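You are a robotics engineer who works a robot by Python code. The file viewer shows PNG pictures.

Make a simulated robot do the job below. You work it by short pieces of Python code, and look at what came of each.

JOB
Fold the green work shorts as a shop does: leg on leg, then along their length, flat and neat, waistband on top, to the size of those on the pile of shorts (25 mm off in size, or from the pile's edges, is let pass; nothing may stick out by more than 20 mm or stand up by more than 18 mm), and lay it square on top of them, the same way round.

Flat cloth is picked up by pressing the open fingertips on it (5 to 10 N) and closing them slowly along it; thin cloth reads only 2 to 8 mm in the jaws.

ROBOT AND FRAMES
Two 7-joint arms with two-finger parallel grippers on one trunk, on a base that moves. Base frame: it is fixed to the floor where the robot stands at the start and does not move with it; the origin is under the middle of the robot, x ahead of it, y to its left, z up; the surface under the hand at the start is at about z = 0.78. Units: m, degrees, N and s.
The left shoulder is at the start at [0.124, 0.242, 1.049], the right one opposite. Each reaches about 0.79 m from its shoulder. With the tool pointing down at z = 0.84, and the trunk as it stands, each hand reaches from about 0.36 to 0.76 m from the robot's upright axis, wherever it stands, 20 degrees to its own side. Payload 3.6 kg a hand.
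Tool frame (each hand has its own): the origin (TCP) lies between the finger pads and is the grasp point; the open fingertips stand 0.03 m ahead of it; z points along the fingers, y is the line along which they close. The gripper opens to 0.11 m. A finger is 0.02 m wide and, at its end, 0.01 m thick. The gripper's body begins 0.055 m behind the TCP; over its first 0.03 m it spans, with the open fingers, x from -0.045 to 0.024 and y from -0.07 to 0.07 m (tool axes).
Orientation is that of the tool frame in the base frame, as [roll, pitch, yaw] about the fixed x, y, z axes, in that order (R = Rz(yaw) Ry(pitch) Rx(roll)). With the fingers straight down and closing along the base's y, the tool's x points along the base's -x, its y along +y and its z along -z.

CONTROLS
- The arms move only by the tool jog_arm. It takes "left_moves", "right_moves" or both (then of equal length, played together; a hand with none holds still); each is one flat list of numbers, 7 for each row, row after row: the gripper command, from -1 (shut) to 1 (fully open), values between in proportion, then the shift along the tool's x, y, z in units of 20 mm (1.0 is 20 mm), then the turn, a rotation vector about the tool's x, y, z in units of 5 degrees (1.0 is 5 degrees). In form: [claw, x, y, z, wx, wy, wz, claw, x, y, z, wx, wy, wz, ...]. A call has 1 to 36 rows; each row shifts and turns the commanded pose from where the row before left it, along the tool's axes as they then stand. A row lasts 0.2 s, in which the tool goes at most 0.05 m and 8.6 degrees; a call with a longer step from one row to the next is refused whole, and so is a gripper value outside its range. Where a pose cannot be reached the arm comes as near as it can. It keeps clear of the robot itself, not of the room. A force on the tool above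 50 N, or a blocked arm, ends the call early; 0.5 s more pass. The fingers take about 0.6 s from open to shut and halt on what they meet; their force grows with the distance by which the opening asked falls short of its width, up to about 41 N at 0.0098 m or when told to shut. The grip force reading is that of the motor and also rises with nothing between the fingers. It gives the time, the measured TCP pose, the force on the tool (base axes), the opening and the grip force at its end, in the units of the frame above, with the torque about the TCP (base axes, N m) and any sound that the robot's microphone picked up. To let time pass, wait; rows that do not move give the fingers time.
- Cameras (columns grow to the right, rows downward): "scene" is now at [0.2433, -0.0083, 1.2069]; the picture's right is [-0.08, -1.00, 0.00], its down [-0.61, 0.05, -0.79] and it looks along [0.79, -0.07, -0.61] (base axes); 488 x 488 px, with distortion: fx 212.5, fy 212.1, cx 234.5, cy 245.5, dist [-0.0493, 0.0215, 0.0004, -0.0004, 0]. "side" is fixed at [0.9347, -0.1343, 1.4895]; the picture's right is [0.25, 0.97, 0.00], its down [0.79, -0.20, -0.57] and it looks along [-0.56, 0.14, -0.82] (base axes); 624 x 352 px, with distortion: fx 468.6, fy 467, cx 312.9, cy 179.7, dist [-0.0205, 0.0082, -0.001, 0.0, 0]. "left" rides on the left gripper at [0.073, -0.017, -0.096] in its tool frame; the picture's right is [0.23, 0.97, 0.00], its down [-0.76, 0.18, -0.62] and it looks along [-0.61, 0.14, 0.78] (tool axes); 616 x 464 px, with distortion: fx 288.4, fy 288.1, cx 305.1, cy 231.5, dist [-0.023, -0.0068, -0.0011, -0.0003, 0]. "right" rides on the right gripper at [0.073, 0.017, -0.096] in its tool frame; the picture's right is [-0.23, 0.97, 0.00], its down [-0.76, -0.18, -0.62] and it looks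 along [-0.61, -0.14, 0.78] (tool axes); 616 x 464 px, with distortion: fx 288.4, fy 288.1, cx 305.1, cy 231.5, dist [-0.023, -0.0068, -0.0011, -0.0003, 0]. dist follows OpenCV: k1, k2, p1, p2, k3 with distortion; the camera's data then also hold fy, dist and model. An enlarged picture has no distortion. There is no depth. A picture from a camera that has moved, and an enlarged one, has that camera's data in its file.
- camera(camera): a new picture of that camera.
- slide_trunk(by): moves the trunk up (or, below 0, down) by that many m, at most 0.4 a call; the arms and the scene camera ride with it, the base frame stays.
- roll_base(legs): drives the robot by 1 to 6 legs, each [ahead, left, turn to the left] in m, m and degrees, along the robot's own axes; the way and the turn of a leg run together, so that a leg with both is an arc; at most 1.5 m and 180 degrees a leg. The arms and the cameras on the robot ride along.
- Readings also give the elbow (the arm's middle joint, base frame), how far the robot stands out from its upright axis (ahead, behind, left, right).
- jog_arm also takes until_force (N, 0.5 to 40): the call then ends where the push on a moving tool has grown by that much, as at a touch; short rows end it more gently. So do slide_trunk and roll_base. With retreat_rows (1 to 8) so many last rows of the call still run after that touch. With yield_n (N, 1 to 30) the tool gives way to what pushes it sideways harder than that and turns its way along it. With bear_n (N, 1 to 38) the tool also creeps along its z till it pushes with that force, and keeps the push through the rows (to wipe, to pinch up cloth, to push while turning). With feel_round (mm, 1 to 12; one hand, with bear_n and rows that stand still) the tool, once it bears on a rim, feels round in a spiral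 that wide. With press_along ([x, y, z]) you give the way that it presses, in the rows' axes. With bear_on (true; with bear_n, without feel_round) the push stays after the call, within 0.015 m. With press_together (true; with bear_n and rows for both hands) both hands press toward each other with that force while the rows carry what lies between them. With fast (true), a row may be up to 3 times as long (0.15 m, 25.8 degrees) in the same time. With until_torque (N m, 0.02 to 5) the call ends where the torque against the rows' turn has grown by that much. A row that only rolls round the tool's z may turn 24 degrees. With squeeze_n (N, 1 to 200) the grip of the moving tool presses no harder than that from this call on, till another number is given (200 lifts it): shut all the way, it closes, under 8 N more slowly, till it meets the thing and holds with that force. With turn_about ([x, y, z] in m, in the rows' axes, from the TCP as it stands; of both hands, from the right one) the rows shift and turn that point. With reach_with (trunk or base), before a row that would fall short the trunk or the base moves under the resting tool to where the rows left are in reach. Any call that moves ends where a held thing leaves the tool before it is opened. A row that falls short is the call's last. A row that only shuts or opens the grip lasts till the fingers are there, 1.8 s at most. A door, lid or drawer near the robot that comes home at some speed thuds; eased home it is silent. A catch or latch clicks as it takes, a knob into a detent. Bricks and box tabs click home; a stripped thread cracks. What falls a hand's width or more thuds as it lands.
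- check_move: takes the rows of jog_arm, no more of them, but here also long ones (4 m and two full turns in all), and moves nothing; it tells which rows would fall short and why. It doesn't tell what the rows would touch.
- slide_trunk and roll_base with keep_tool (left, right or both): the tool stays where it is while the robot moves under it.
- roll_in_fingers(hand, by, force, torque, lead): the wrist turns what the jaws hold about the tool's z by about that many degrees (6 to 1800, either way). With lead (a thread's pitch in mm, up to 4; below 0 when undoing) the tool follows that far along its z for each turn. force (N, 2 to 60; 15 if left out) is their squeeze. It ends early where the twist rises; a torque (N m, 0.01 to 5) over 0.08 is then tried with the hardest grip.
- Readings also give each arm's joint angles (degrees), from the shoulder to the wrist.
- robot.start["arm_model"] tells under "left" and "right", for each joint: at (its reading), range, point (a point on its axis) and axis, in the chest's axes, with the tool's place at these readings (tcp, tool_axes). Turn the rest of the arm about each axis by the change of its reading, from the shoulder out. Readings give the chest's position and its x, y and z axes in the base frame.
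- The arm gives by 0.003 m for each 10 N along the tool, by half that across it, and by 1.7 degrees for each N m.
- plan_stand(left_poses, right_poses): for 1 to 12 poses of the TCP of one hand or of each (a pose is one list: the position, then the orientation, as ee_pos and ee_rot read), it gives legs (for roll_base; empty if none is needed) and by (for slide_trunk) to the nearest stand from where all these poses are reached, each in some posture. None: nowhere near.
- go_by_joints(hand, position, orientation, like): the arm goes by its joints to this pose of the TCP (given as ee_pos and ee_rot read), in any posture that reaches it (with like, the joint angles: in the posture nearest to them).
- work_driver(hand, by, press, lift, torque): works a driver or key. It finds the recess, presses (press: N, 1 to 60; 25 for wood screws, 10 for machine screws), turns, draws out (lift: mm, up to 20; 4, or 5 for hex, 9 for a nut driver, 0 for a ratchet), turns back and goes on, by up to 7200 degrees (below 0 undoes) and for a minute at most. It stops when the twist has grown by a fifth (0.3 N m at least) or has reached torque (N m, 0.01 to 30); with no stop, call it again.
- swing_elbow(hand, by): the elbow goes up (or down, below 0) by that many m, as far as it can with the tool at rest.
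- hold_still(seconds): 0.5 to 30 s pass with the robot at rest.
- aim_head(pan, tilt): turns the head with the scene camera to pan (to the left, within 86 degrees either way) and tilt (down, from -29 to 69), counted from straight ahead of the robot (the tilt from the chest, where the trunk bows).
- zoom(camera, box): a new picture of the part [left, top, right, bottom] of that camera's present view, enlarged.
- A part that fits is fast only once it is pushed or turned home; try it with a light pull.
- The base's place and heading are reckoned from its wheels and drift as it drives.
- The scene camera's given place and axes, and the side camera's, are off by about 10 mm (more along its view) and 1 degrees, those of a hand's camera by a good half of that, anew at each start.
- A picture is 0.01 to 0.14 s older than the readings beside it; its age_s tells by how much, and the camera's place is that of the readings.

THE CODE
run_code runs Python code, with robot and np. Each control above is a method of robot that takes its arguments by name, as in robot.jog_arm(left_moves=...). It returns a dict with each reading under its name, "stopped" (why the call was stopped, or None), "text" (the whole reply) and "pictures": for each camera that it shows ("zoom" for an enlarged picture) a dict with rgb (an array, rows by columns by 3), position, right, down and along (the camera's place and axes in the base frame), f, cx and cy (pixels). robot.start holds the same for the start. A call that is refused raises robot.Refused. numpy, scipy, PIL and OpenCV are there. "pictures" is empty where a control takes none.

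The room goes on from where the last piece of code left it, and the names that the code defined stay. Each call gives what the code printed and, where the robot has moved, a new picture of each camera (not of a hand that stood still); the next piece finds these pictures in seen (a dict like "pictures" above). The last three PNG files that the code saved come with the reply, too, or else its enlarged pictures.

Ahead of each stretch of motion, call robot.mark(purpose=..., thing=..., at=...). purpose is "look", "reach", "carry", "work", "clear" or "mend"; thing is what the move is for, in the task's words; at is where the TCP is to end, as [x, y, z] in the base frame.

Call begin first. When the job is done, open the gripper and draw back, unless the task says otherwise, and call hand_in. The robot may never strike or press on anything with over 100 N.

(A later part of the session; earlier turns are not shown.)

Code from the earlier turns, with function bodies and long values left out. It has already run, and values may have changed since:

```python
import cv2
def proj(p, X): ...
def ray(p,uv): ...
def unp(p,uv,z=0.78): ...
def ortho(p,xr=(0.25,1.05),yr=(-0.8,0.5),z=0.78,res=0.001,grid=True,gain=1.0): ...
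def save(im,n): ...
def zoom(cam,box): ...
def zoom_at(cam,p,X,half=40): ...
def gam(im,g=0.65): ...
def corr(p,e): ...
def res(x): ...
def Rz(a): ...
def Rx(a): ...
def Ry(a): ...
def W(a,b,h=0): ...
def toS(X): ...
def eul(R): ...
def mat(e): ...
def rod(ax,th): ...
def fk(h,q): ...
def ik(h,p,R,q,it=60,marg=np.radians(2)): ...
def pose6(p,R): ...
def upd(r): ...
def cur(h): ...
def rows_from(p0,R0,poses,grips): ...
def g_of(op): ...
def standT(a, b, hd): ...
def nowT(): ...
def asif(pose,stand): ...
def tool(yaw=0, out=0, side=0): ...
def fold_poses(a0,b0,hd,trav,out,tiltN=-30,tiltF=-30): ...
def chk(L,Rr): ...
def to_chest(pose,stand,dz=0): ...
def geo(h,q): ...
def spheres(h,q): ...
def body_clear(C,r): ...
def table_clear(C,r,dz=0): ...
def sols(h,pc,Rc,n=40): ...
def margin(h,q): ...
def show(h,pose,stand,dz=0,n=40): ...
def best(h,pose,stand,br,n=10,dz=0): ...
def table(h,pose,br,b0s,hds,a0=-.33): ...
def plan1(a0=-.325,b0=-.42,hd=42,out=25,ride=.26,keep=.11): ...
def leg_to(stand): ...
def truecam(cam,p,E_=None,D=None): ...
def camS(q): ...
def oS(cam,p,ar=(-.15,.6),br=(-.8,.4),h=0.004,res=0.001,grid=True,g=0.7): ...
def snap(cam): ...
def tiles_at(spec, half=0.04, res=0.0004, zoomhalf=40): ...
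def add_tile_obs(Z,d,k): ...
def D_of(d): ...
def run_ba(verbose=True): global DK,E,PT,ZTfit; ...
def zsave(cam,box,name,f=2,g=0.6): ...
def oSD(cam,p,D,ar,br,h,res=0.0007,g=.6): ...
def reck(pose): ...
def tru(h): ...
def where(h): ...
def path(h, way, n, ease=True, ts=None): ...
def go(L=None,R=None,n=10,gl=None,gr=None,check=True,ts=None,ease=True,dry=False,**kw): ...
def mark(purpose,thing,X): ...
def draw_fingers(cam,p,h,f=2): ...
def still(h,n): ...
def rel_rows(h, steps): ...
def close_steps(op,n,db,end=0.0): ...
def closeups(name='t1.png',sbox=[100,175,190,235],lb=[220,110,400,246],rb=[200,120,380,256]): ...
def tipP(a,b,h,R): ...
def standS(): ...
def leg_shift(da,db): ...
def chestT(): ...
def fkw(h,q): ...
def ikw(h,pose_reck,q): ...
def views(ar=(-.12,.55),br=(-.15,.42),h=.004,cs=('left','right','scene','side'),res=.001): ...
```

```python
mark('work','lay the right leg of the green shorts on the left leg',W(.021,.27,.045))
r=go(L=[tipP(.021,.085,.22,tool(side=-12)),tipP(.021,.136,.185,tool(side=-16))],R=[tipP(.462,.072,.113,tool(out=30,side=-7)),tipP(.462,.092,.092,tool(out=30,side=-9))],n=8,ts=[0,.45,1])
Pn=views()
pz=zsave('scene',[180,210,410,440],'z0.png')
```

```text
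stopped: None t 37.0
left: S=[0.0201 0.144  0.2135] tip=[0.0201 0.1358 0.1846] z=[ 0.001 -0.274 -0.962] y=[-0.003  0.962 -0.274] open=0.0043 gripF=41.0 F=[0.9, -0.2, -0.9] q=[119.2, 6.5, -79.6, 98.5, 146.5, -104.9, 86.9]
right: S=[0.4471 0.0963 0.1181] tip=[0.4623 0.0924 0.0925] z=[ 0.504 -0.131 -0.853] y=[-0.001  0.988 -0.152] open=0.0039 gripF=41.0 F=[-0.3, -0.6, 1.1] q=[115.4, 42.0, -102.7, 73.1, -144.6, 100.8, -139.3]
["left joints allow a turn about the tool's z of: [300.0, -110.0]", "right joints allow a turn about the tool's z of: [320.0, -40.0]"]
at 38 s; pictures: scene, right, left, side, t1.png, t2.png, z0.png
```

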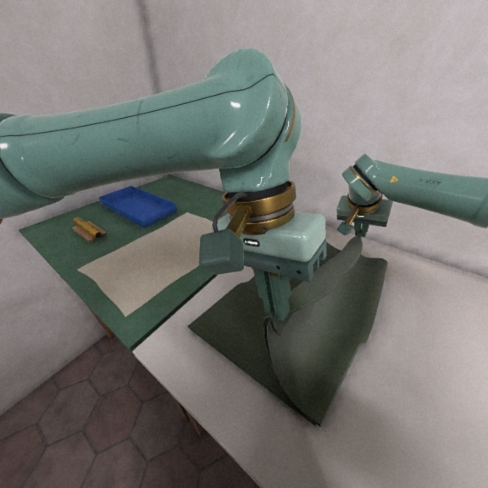

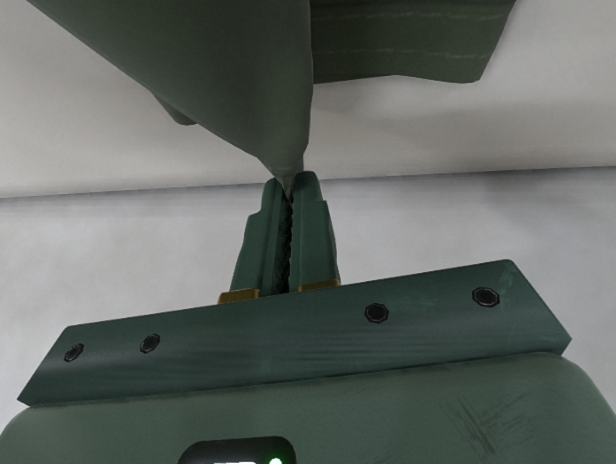

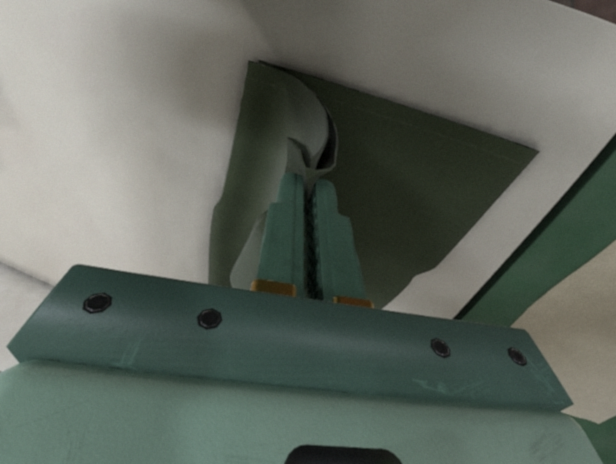

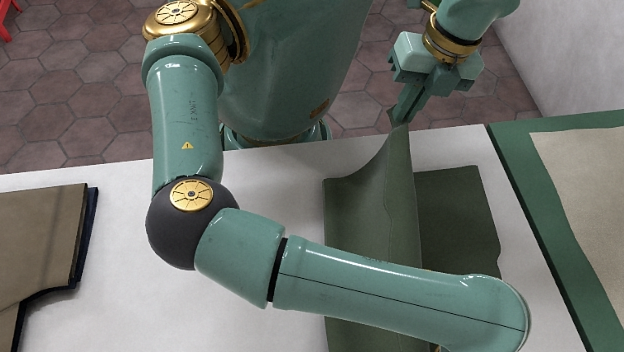

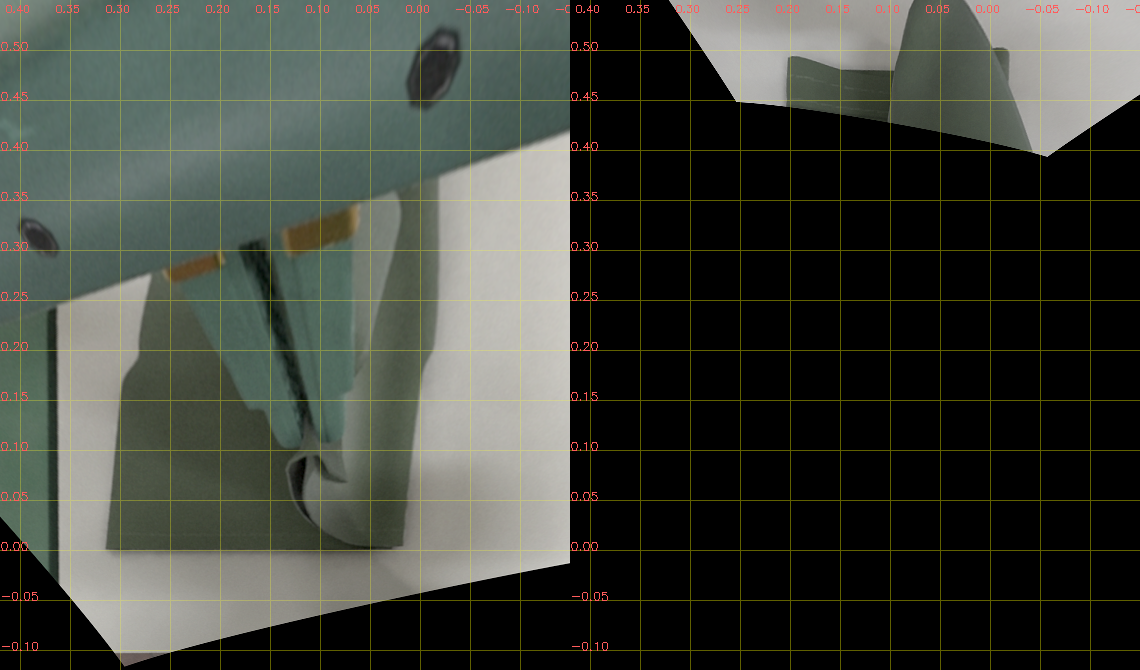

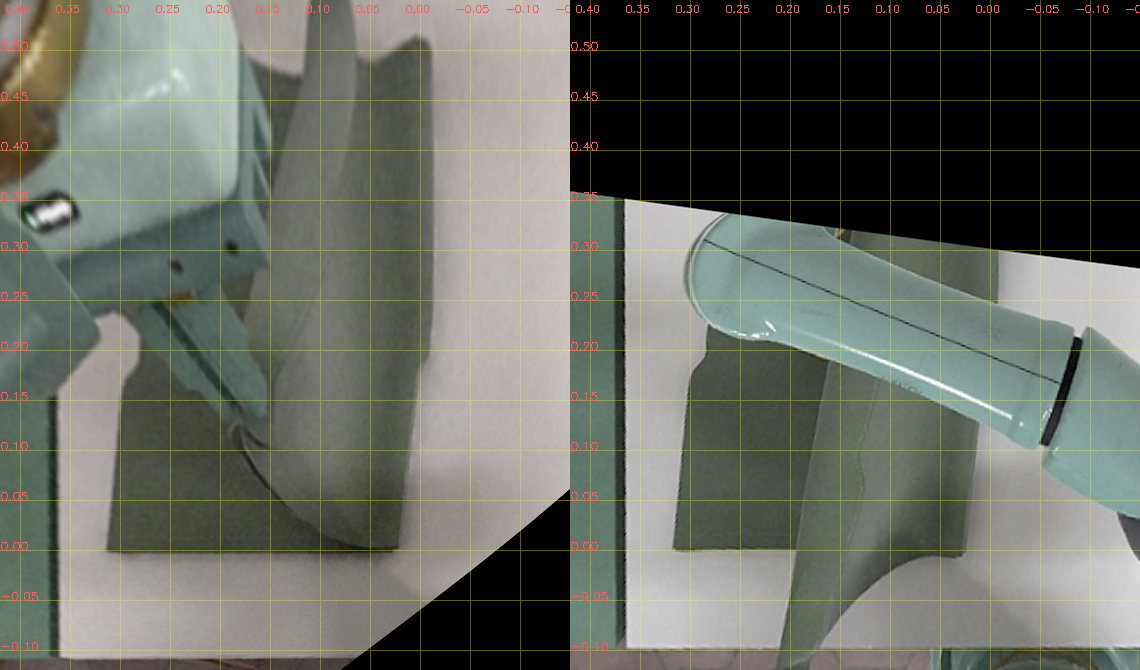

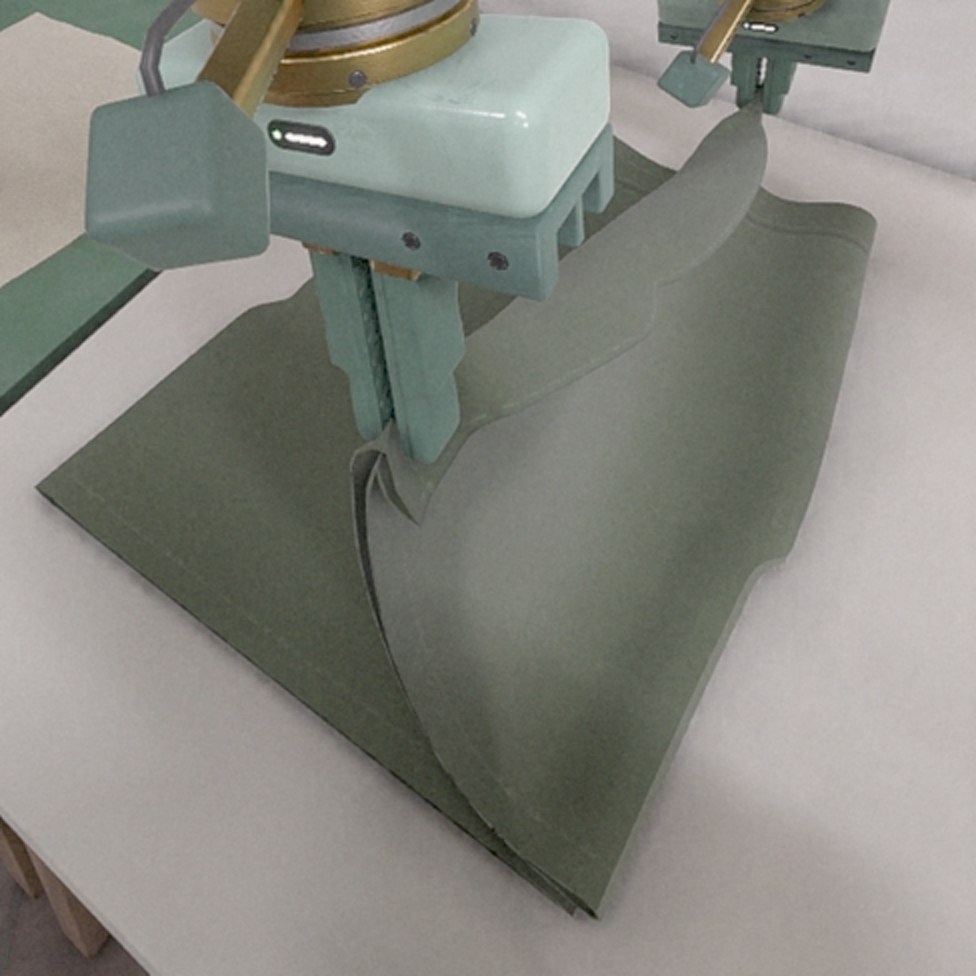

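```python
r=go(L=[tipP(.021,.205,.117,tool(side=-24)),tipP(.021,.245,.056,tool(side=-31)),tipP(.021,.258,.024,tool(side=-35))],
     R=[tipP(.463,.124,.066,tool(out=30,side=-14)),tipP(.463,.143,.042,tool(out=30,side=-19)),tipP(.463,.150,.029,tool(out=30,side=-22))],n=11,ts=[0,.45,.8,1])
Pn=views()
pz=zsave('scene',[140,200,400,440],'z0.png')
```

```text
stopped: None t 40.2
left: S=[0.0208 0.2752 0.0481] tip=[0.0209 0.258  0.0235] z=[ 0.002 -0.574 -0.819] y=[-0.005  0.819 -0.574] open=0.0043 gripF=40.3 F=[0.2, -0.7, -0.6] q=[86.8, 24.9, -74.1, 91.2, 135.6, -100.9, 53.3]
right: S=[0.4486 0.1599 0.0527] tip=[0.4635 0.1501 0.0286] z=[ 0.498 -0.327 -0.803] y=[ 0.008  0.928 -0.373] open=0.0039 gripF=40.9 F=[-0.4, -1.2, 1.0] q=[107.4, 17.1, -111.9, 39.5, -139.6, 98.8, -147.3]
["left joints allow a turn about the tool's z of: [260.0, -150.0]", "right joints allow a turn about the tool's z of: [320.0, -30.0]"]
at 40 s; pictures: scene, right, left, side, t1.png, t2.png, z0.png
```

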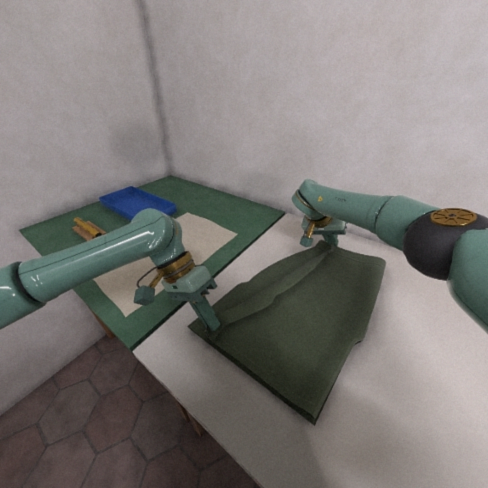

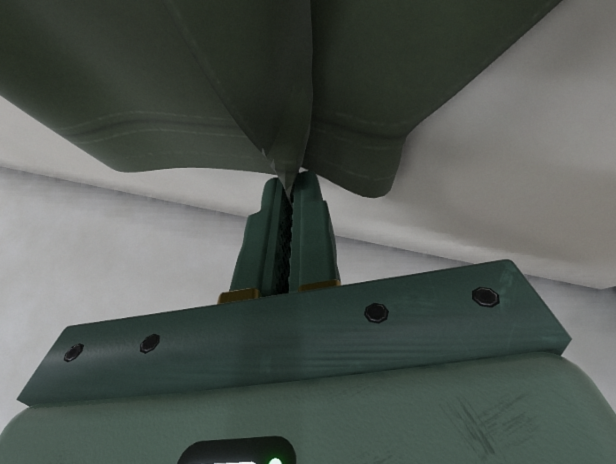

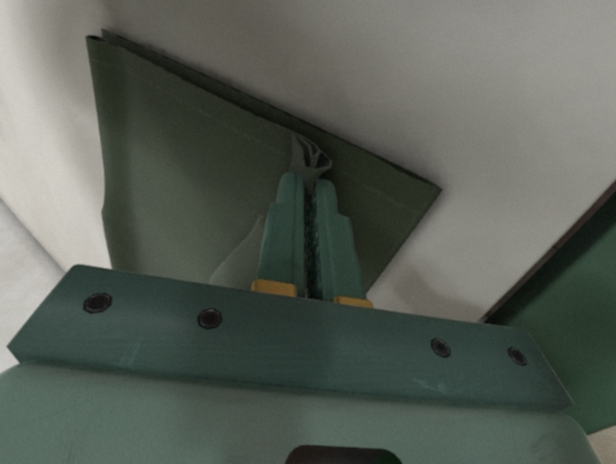

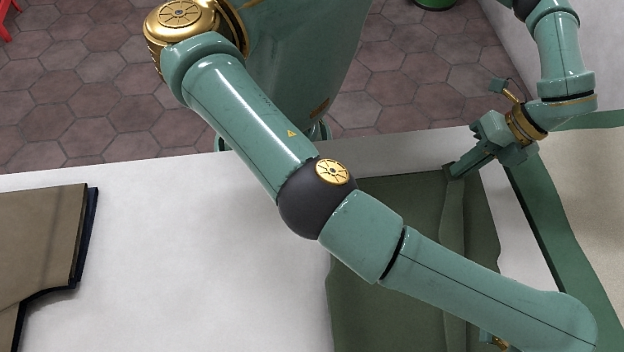

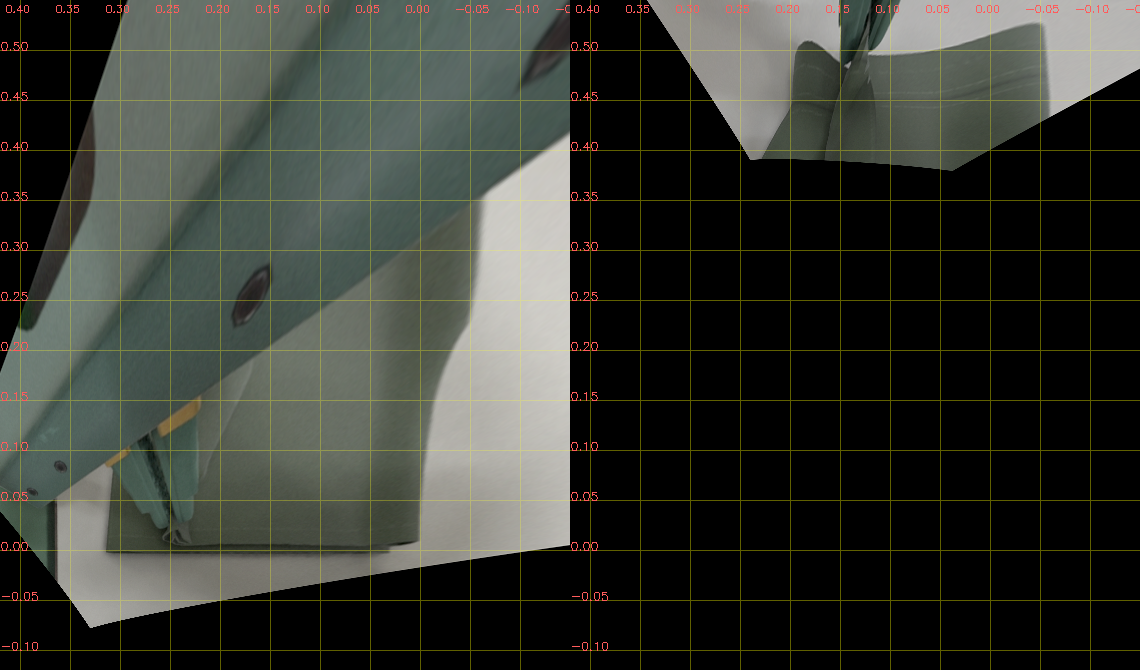

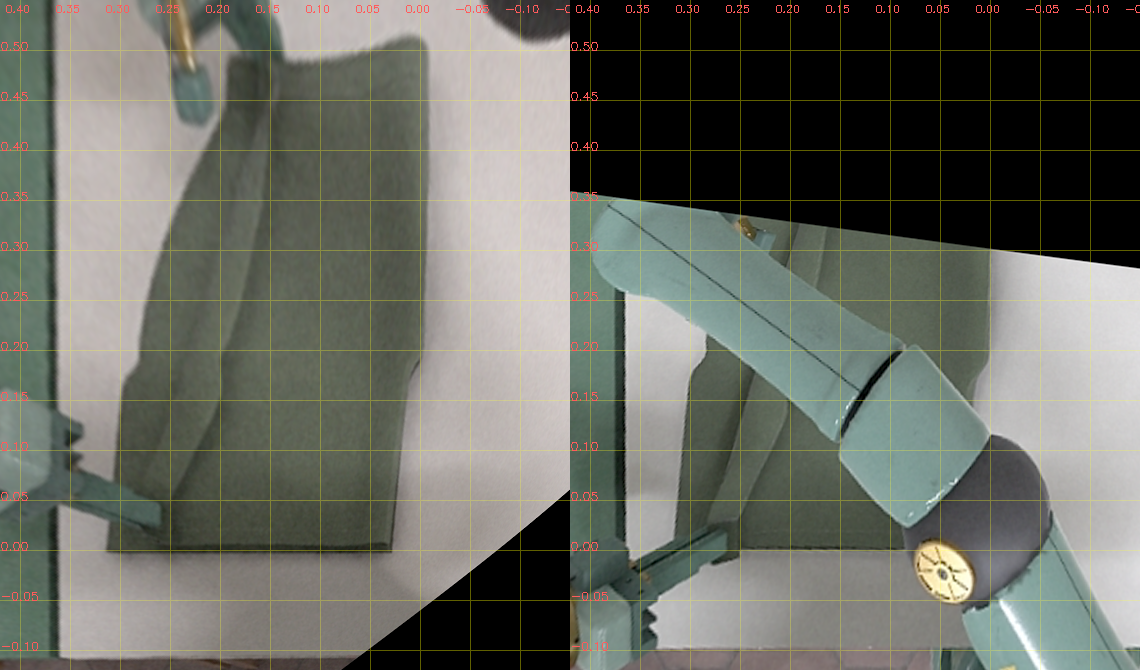

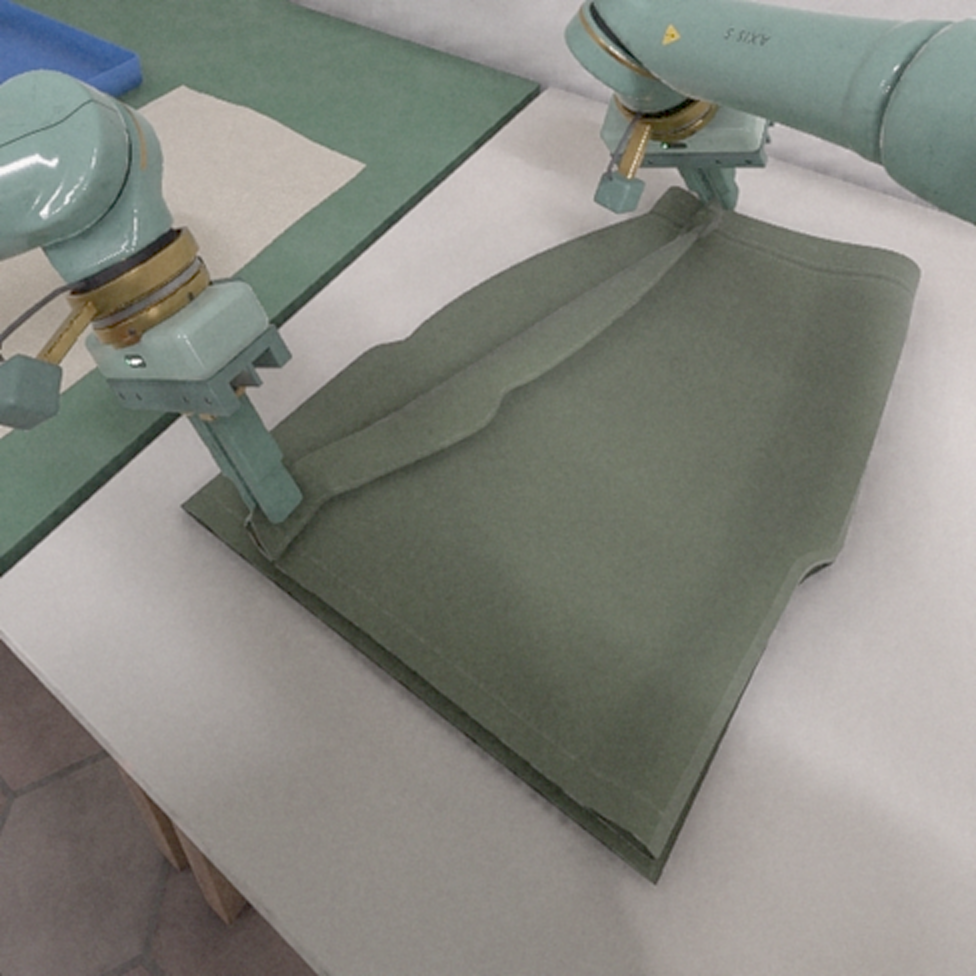

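```python
mark('clear','green work shorts',W(.03,.31,.14))
n=10
gl=[g_of(o) for o in [.012,.02,.026,.03,.033,.036,.04,.044,.048,.052]]
r=go(L=[tipP(.021,.262,.030,tool(side=-35)),tipP(.021,.285,.060,tool(side=-33)),tipP(.035,.30,.12,tool(side=-22))],
     R=[tipP(.461,.153,.034,tool(out=30,side=-22)),tipP(.452,.168,.064,tool(out=30,side=-20)),tipP(.42,.17,.125,tool(out=25,side=-12))],n=n,ts=[0,.22,.58,1],gl=gl,gr=gl)
Pn=views()
pz=zsave('scene',[140,200,400,440],'z0.png')
```

```text
stopped: None t 42.8
left: S=[0.0352 0.3112 0.1473] tip=[0.0352 0.2999 0.1195] z=[-0.    -0.376 -0.927] y=[ 0.005  0.927 -0.376] open=0.0523 gripF=0.2 F=[-0.4, -0.1, -0.5] q=[105.1, 23.0, -77.8, 87.9, 144.9, -112.5, 62.4]
right: S=[0.4071 0.176  0.1512] tip=[0.4197 0.1703 0.1246] z=[ 0.422 -0.19  -0.887] y=[-0.004  0.977 -0.211] open=0.0519 gripF=0.0 F=[0.7, -0.4, 0.8] q=[120.5, 24.1, -108.9, 56.6, -134.3, 107.9, -145.3]
["left joints allow a turn about the tool's z of: [270.0, -140.0]", "right joints allow a turn about the tool's z of: [330.0, -30.0]"]
at 43 s; pictures: scene, right, left, side, t1.png, t2.png, z0.png
```

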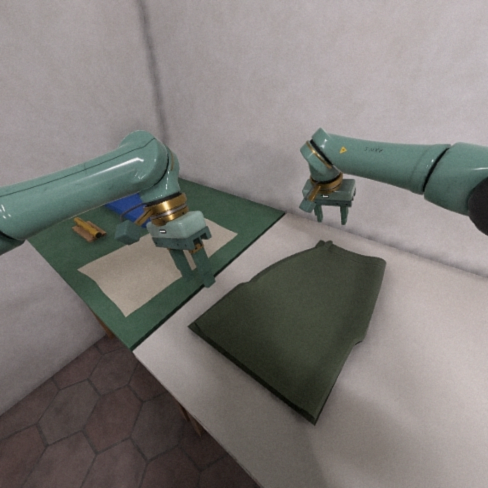

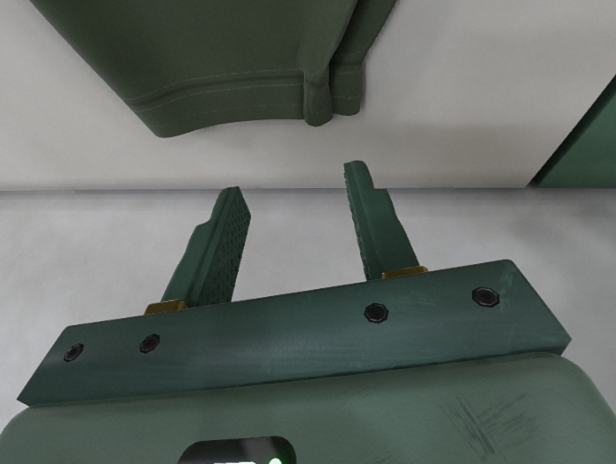

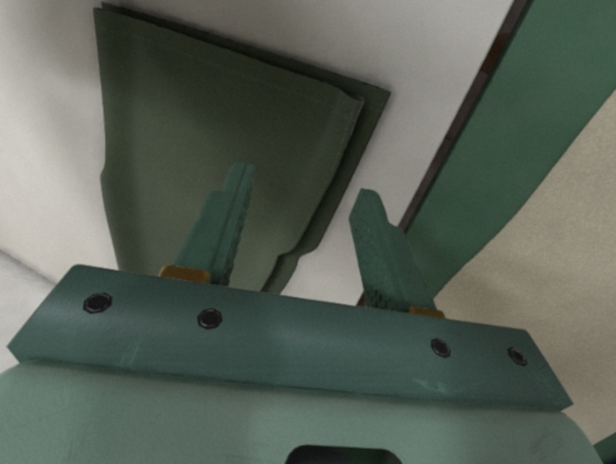

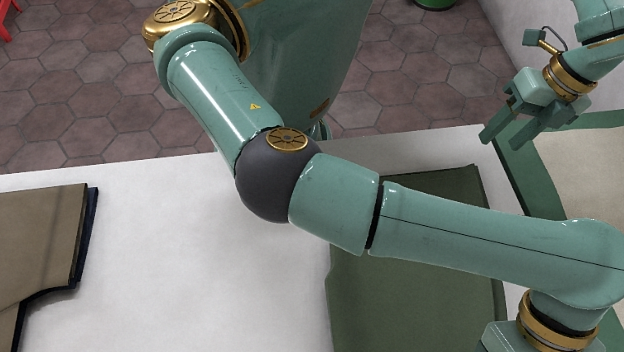

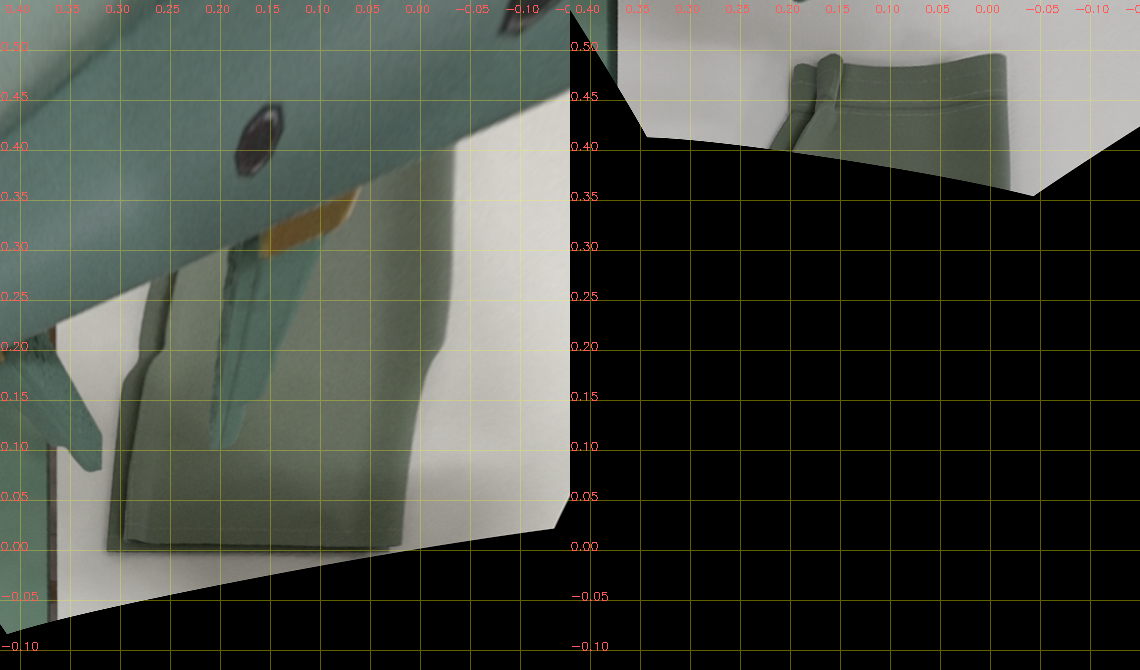

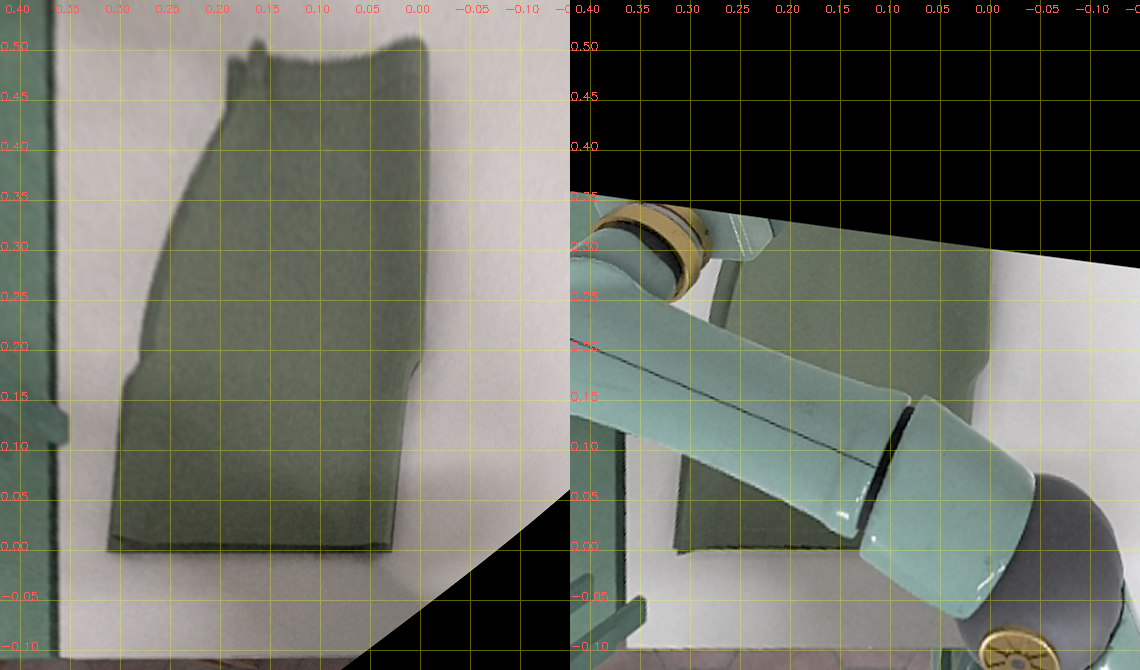

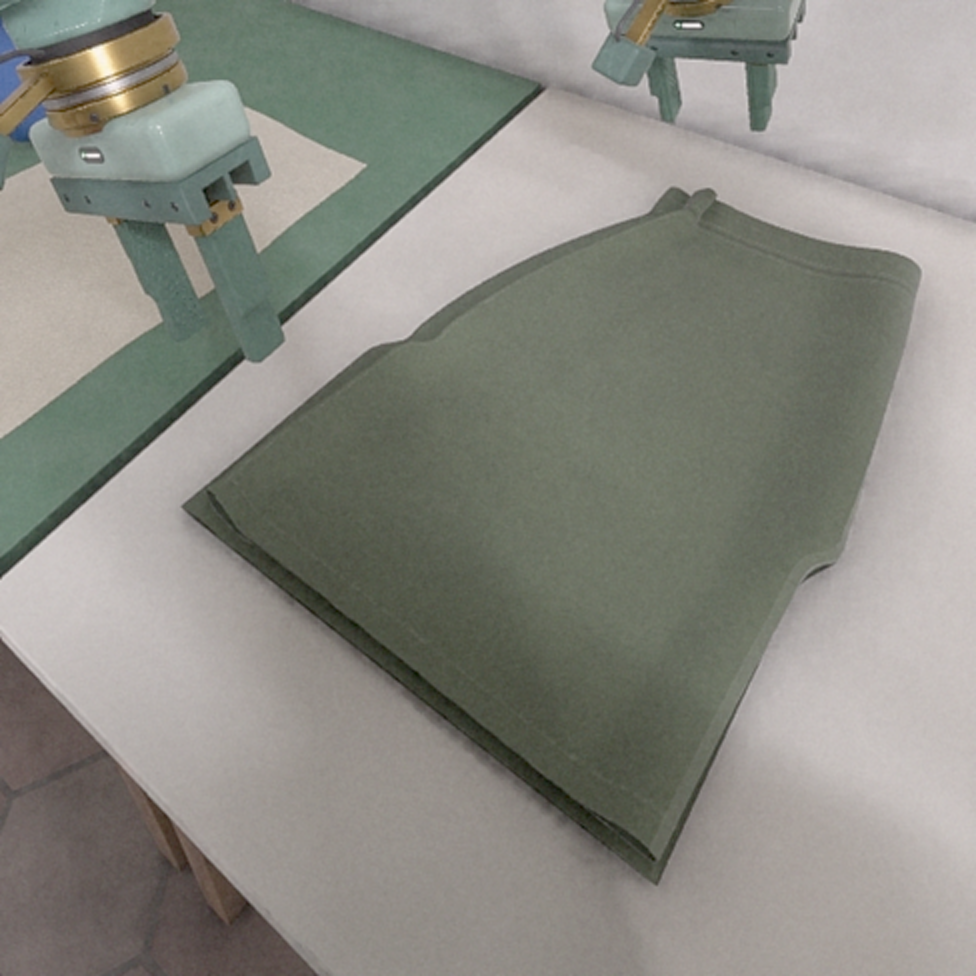

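```python
pa=zsave('right',[270,20,410,140],'z0.png',f=1.6,g=.5)
pb=zsave('scene',[300,230,350,270],'z1.png',f=2,g=.5)
pc=zsave('left',[300,60,420,150],'z2.png',f=1.6,g=.5)
```

```text
at 43 s; pictures: z0.png, z1.png, z2.png
```

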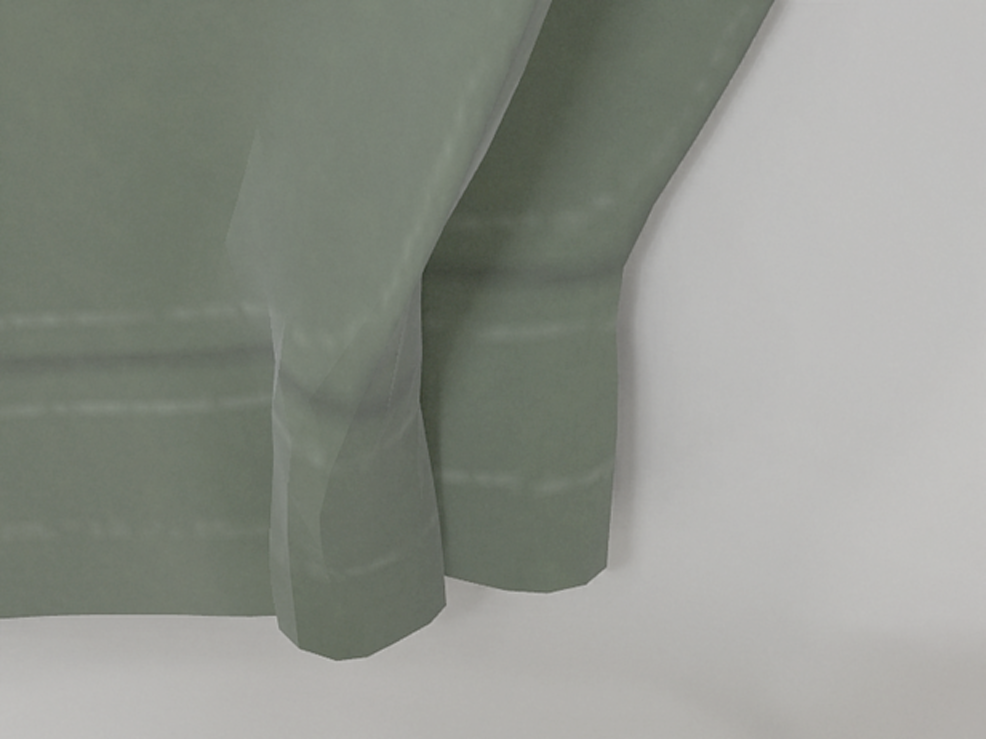

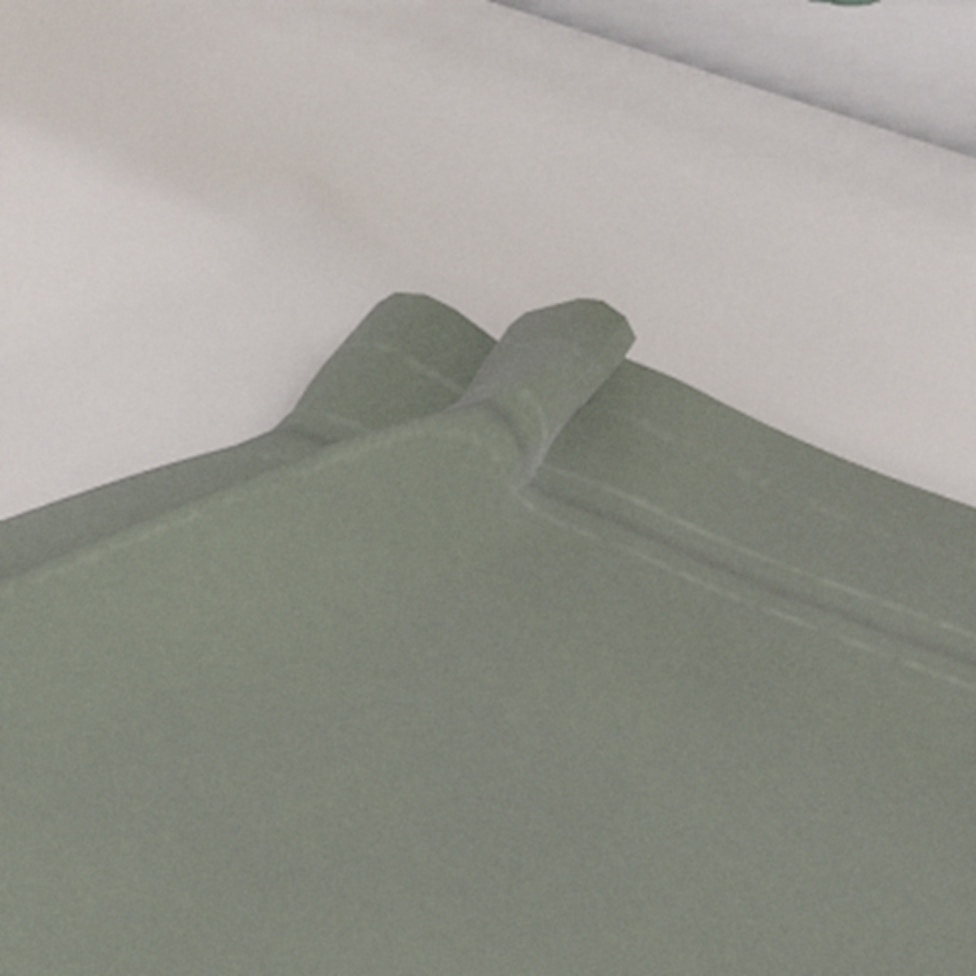

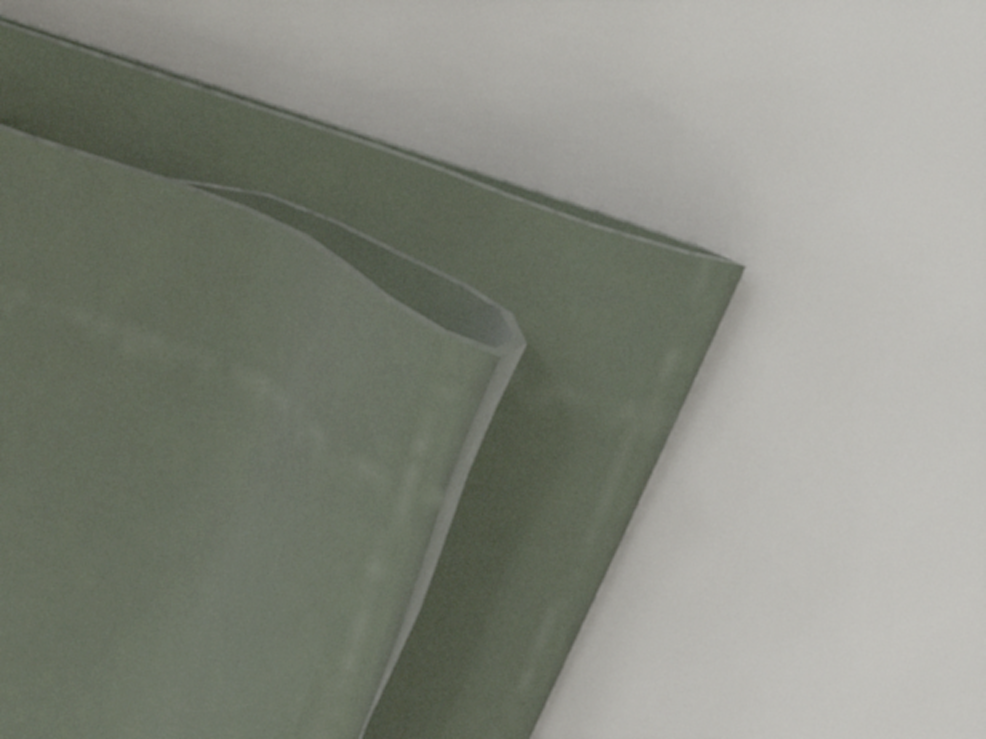

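```python
def tri(obs):
    A=np.zeros((3,3)); bb=np.zeros(3); L=[]
    for cam,p,uv in obs:
        q=truecam(cam,p); d=ray(q,uv)[0]; d/=np.linalg.norm(d); M=np.eye(3)-np.outer(d,d); A+=M; bb+=M@q['position']; L.append((M,q['position']))
    X=np.linalg.solve(A,bb); return toS(X),max(np.linalg.norm(M@(X-c)) for M,c in L)
def on_plane(cam,p,uv,axis,val):
    q=camS(truecam(cam,p)); d=ray(q,uv); t=(val-q['position'][axis])/d[:,axis]; return q['position']+d*t[:,None]
for r_,s_ in [((279,628),(634,337)),((300,648),(626,318)),((338,660),(602,299)),((367,656),(581,297)),((432,623),(527,313)),((446,604),(510,326)),((607,568),(379,303))]:
    print(tri([('right',pa,np.array(r_)/1.6),('scene',pb,np.array(s_)/2)]))
pr=zoom('right',[110,40,400,180]); save(cv2.resize(gam(pr['rgb'],.5),None,fx=2,fy=2,interpolation=cv2.INTER_CUBIC),'z0.png')
ps=zoom('scene',[305,225,400,285]); save(cv2.resize(gam(ps['rgb'],.5),None,fx=2.5,fy=2.5,interpolation=cv2.INTER_CUBIC),'z1.png')
def green(p):
    im=p['rgb'].astype(float); return cv2.GaussianBlur((im[...,1]-0.5*(im[...,0]+im[...,2]))/(im.sum(-1)/3+1),(0,0),1)>0.05
def rim(cam,p,top,aval,step=20):
    m=green(p)&(p['rgb'].sum(-1)<330); out=[]
    for u in range(0,m.shape[1],step):
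        v=np.nonzero(m[:,u])[0]
        if len(v): out.append((u,v.min() if top else v.max()))
    return on_plane(cam,p,np.array(out,float),0,aval)[:,1:]
pr2=zoom('right',[140,40,380,150])
print(rim('scene',ps,True,.481).T)
print(rim('right',pr2,False,.481).T)
```

```text
(array([0.4776, 0.1511, 0.0192]), np.float64(0.0014533945768949992))
(array([0.4806, 0.1536, 0.0202]), np.float64(0.0014877977623046377))
(array([0.4835, 0.1585, 0.0202]), np.float64(0.0016022850705769355))
(array([0.4856, 0.1621, 0.0178]), np.float64(0.0017047315778059872))
(array([0.4893, 0.1702, 0.0085]), np.float64(0.001959190805338857))
(array([0.4891, 0.172 , 0.0051]), np.float64(0.001901831684065707))
(array([ 0.4902,  0.1946, -0.0006]), np.float64(0.0024624434285595827))
[[0.2652 0.2528 0.2407 0.2288 0.2173 0.1735 0.1631 0.1487 0.1357 0.1634 0.1533 0.1435 0.0864 0.0751 0.064  0.0535 0.0436 0.0338 0.0241 0.0145 0.004 ]
 [0.1105 0.1144 0.1182 0.1219 0.1256 0.0091 0.0187 0.0131 0.0118 0.1426 0.1457 0.1489 0.009  0.0099 0.0107 0.0129 0.0157 0.0185 0.0212 0.0232 0.0226]]
[[-0.0337 -0.0189 -0.0047  0.0069  0.0161  0.0244  0.0323  0.0402  0.0481  0.056   0.0639  0.0719  0.0799  0.0878  0.0957  0.1034  0.1112  0.1188  0.1265
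   0.1339  0.1414  0.1486  0.1565  0.1635  0.17    0.1761  0.183   0.1928  0.1985  0.2042  0.2081]
 [-0.0114  0.0011  0.0134  0.0199  0.0206  0.0193  0.017   0.0147  0.0129  0.0111  0.0093  0.0086  0.0079  0.0077  0.0075  0.0073  0.0076  0.0078  0.0086
   0.0094  0.0106  0.0113  0.0194  0.0205  0.0166  0.0072  0.0098  0.0802  0.0804  0.0805 -0.0859]]
at 43 s; pictures: z0.png, z1.png
```

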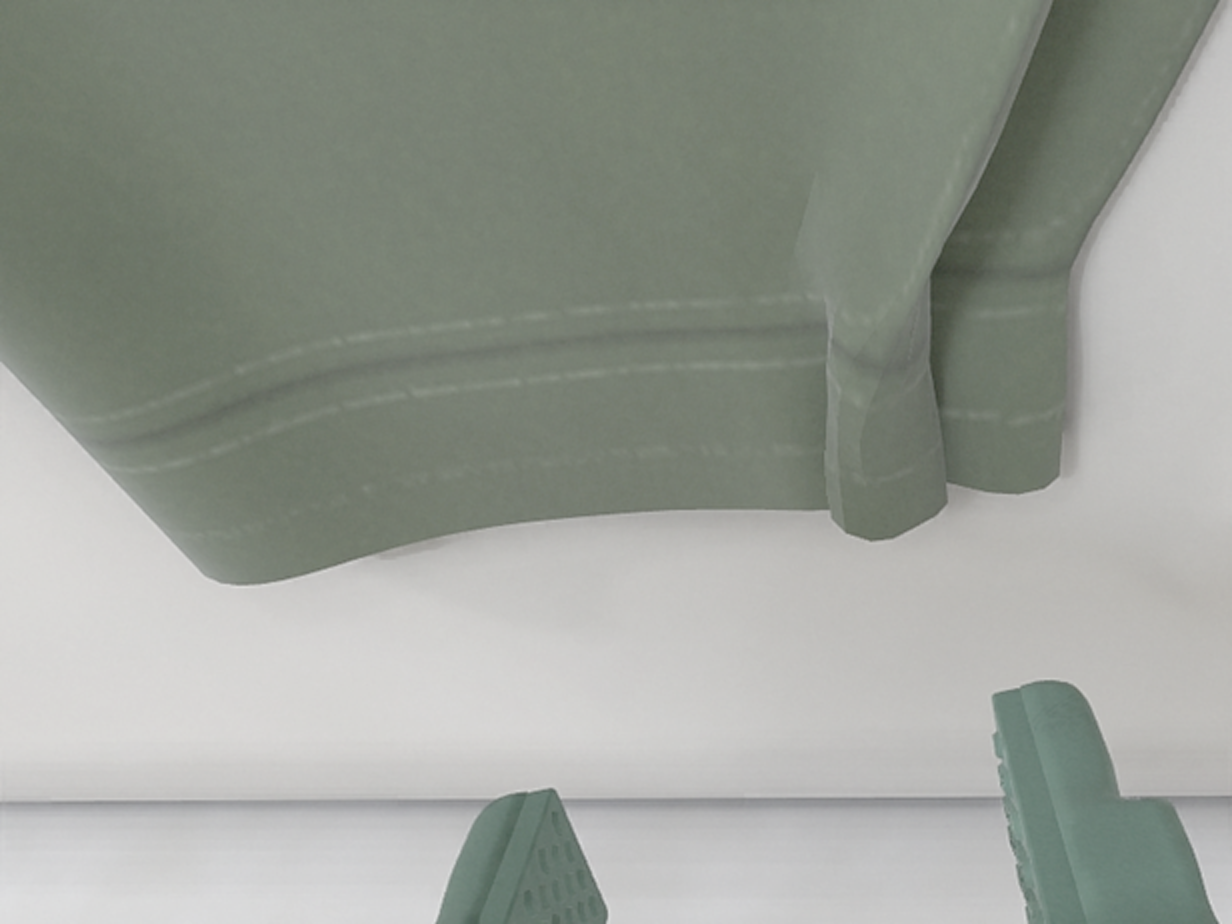

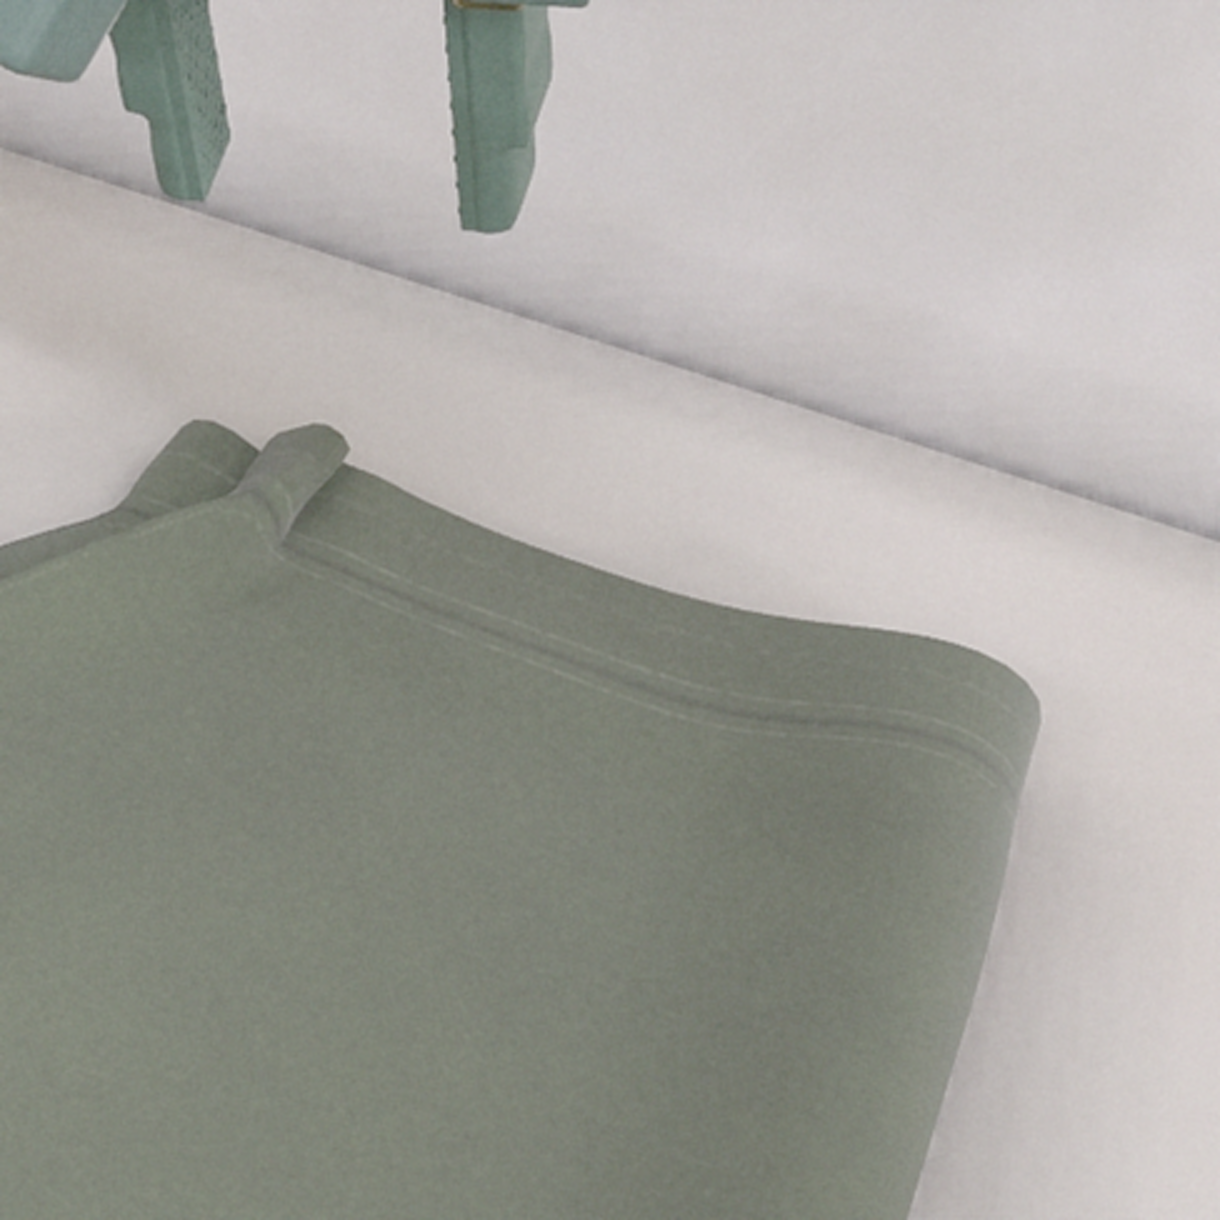

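```python
mark('work','smooth the curled end of the waistband',W(.452,.176,.04))
To=tool(out=22,side=4)
n=12
r=go(R=[tipP(.448,.128,.055,tool(out=23,side=-2)),tipP(.463,.132,.022,To),tipP(.463,.155,.0195,To),tipP(.463,.176,.019,To)],n=n,ts=[0,.35,.58,.8,1],gr=[g_of(o) for o in np.linspace(.052,0,7)[1:]]+[-1]*6)
if r:
    r=upd(robot.jog_arm(right_moves=still('right',7),bear_n=12)); print(r['stopped'],where('right'))
    pa=zsave('right',[200,90,420,256],'z0.png',f=1.6,g=.5)
    pb=zsave('scene',[290,215,360,275],'z1.png',f=2,g=.5)
```

```text
stopped: None t 45.6
right: S=[0.4521 0.1737 0.0468] tip=[0.4632 0.1755 0.019 ] z=[ 0.372  0.062 -0.926] y=[-0.001  0.998  0.066] open=0.0 gripF=31.6 F=[0.1, -1.3, 1.2] q=[105.0, 30.1, -97.2, 51.0, -128.5, 82.7, -136.7]
["right joints allow a turn about the tool's z of: [320.0, -40.0]"]
None right: S=[0.4542 0.1746 0.0431] tip=[0.4654 0.1764 0.0153] z=[ 0.374  0.062 -0.925] y=[0.002 0.998 0.068] open=0.0 gripF=31.9 F=[-2.2, -1.7, 11.9] q=[104.2, 29.1, -96.9, 48.7, -128.1, 81.8, -137.4]
at 47 s; pictures: scene, right, side, z0.png, z1.png
```

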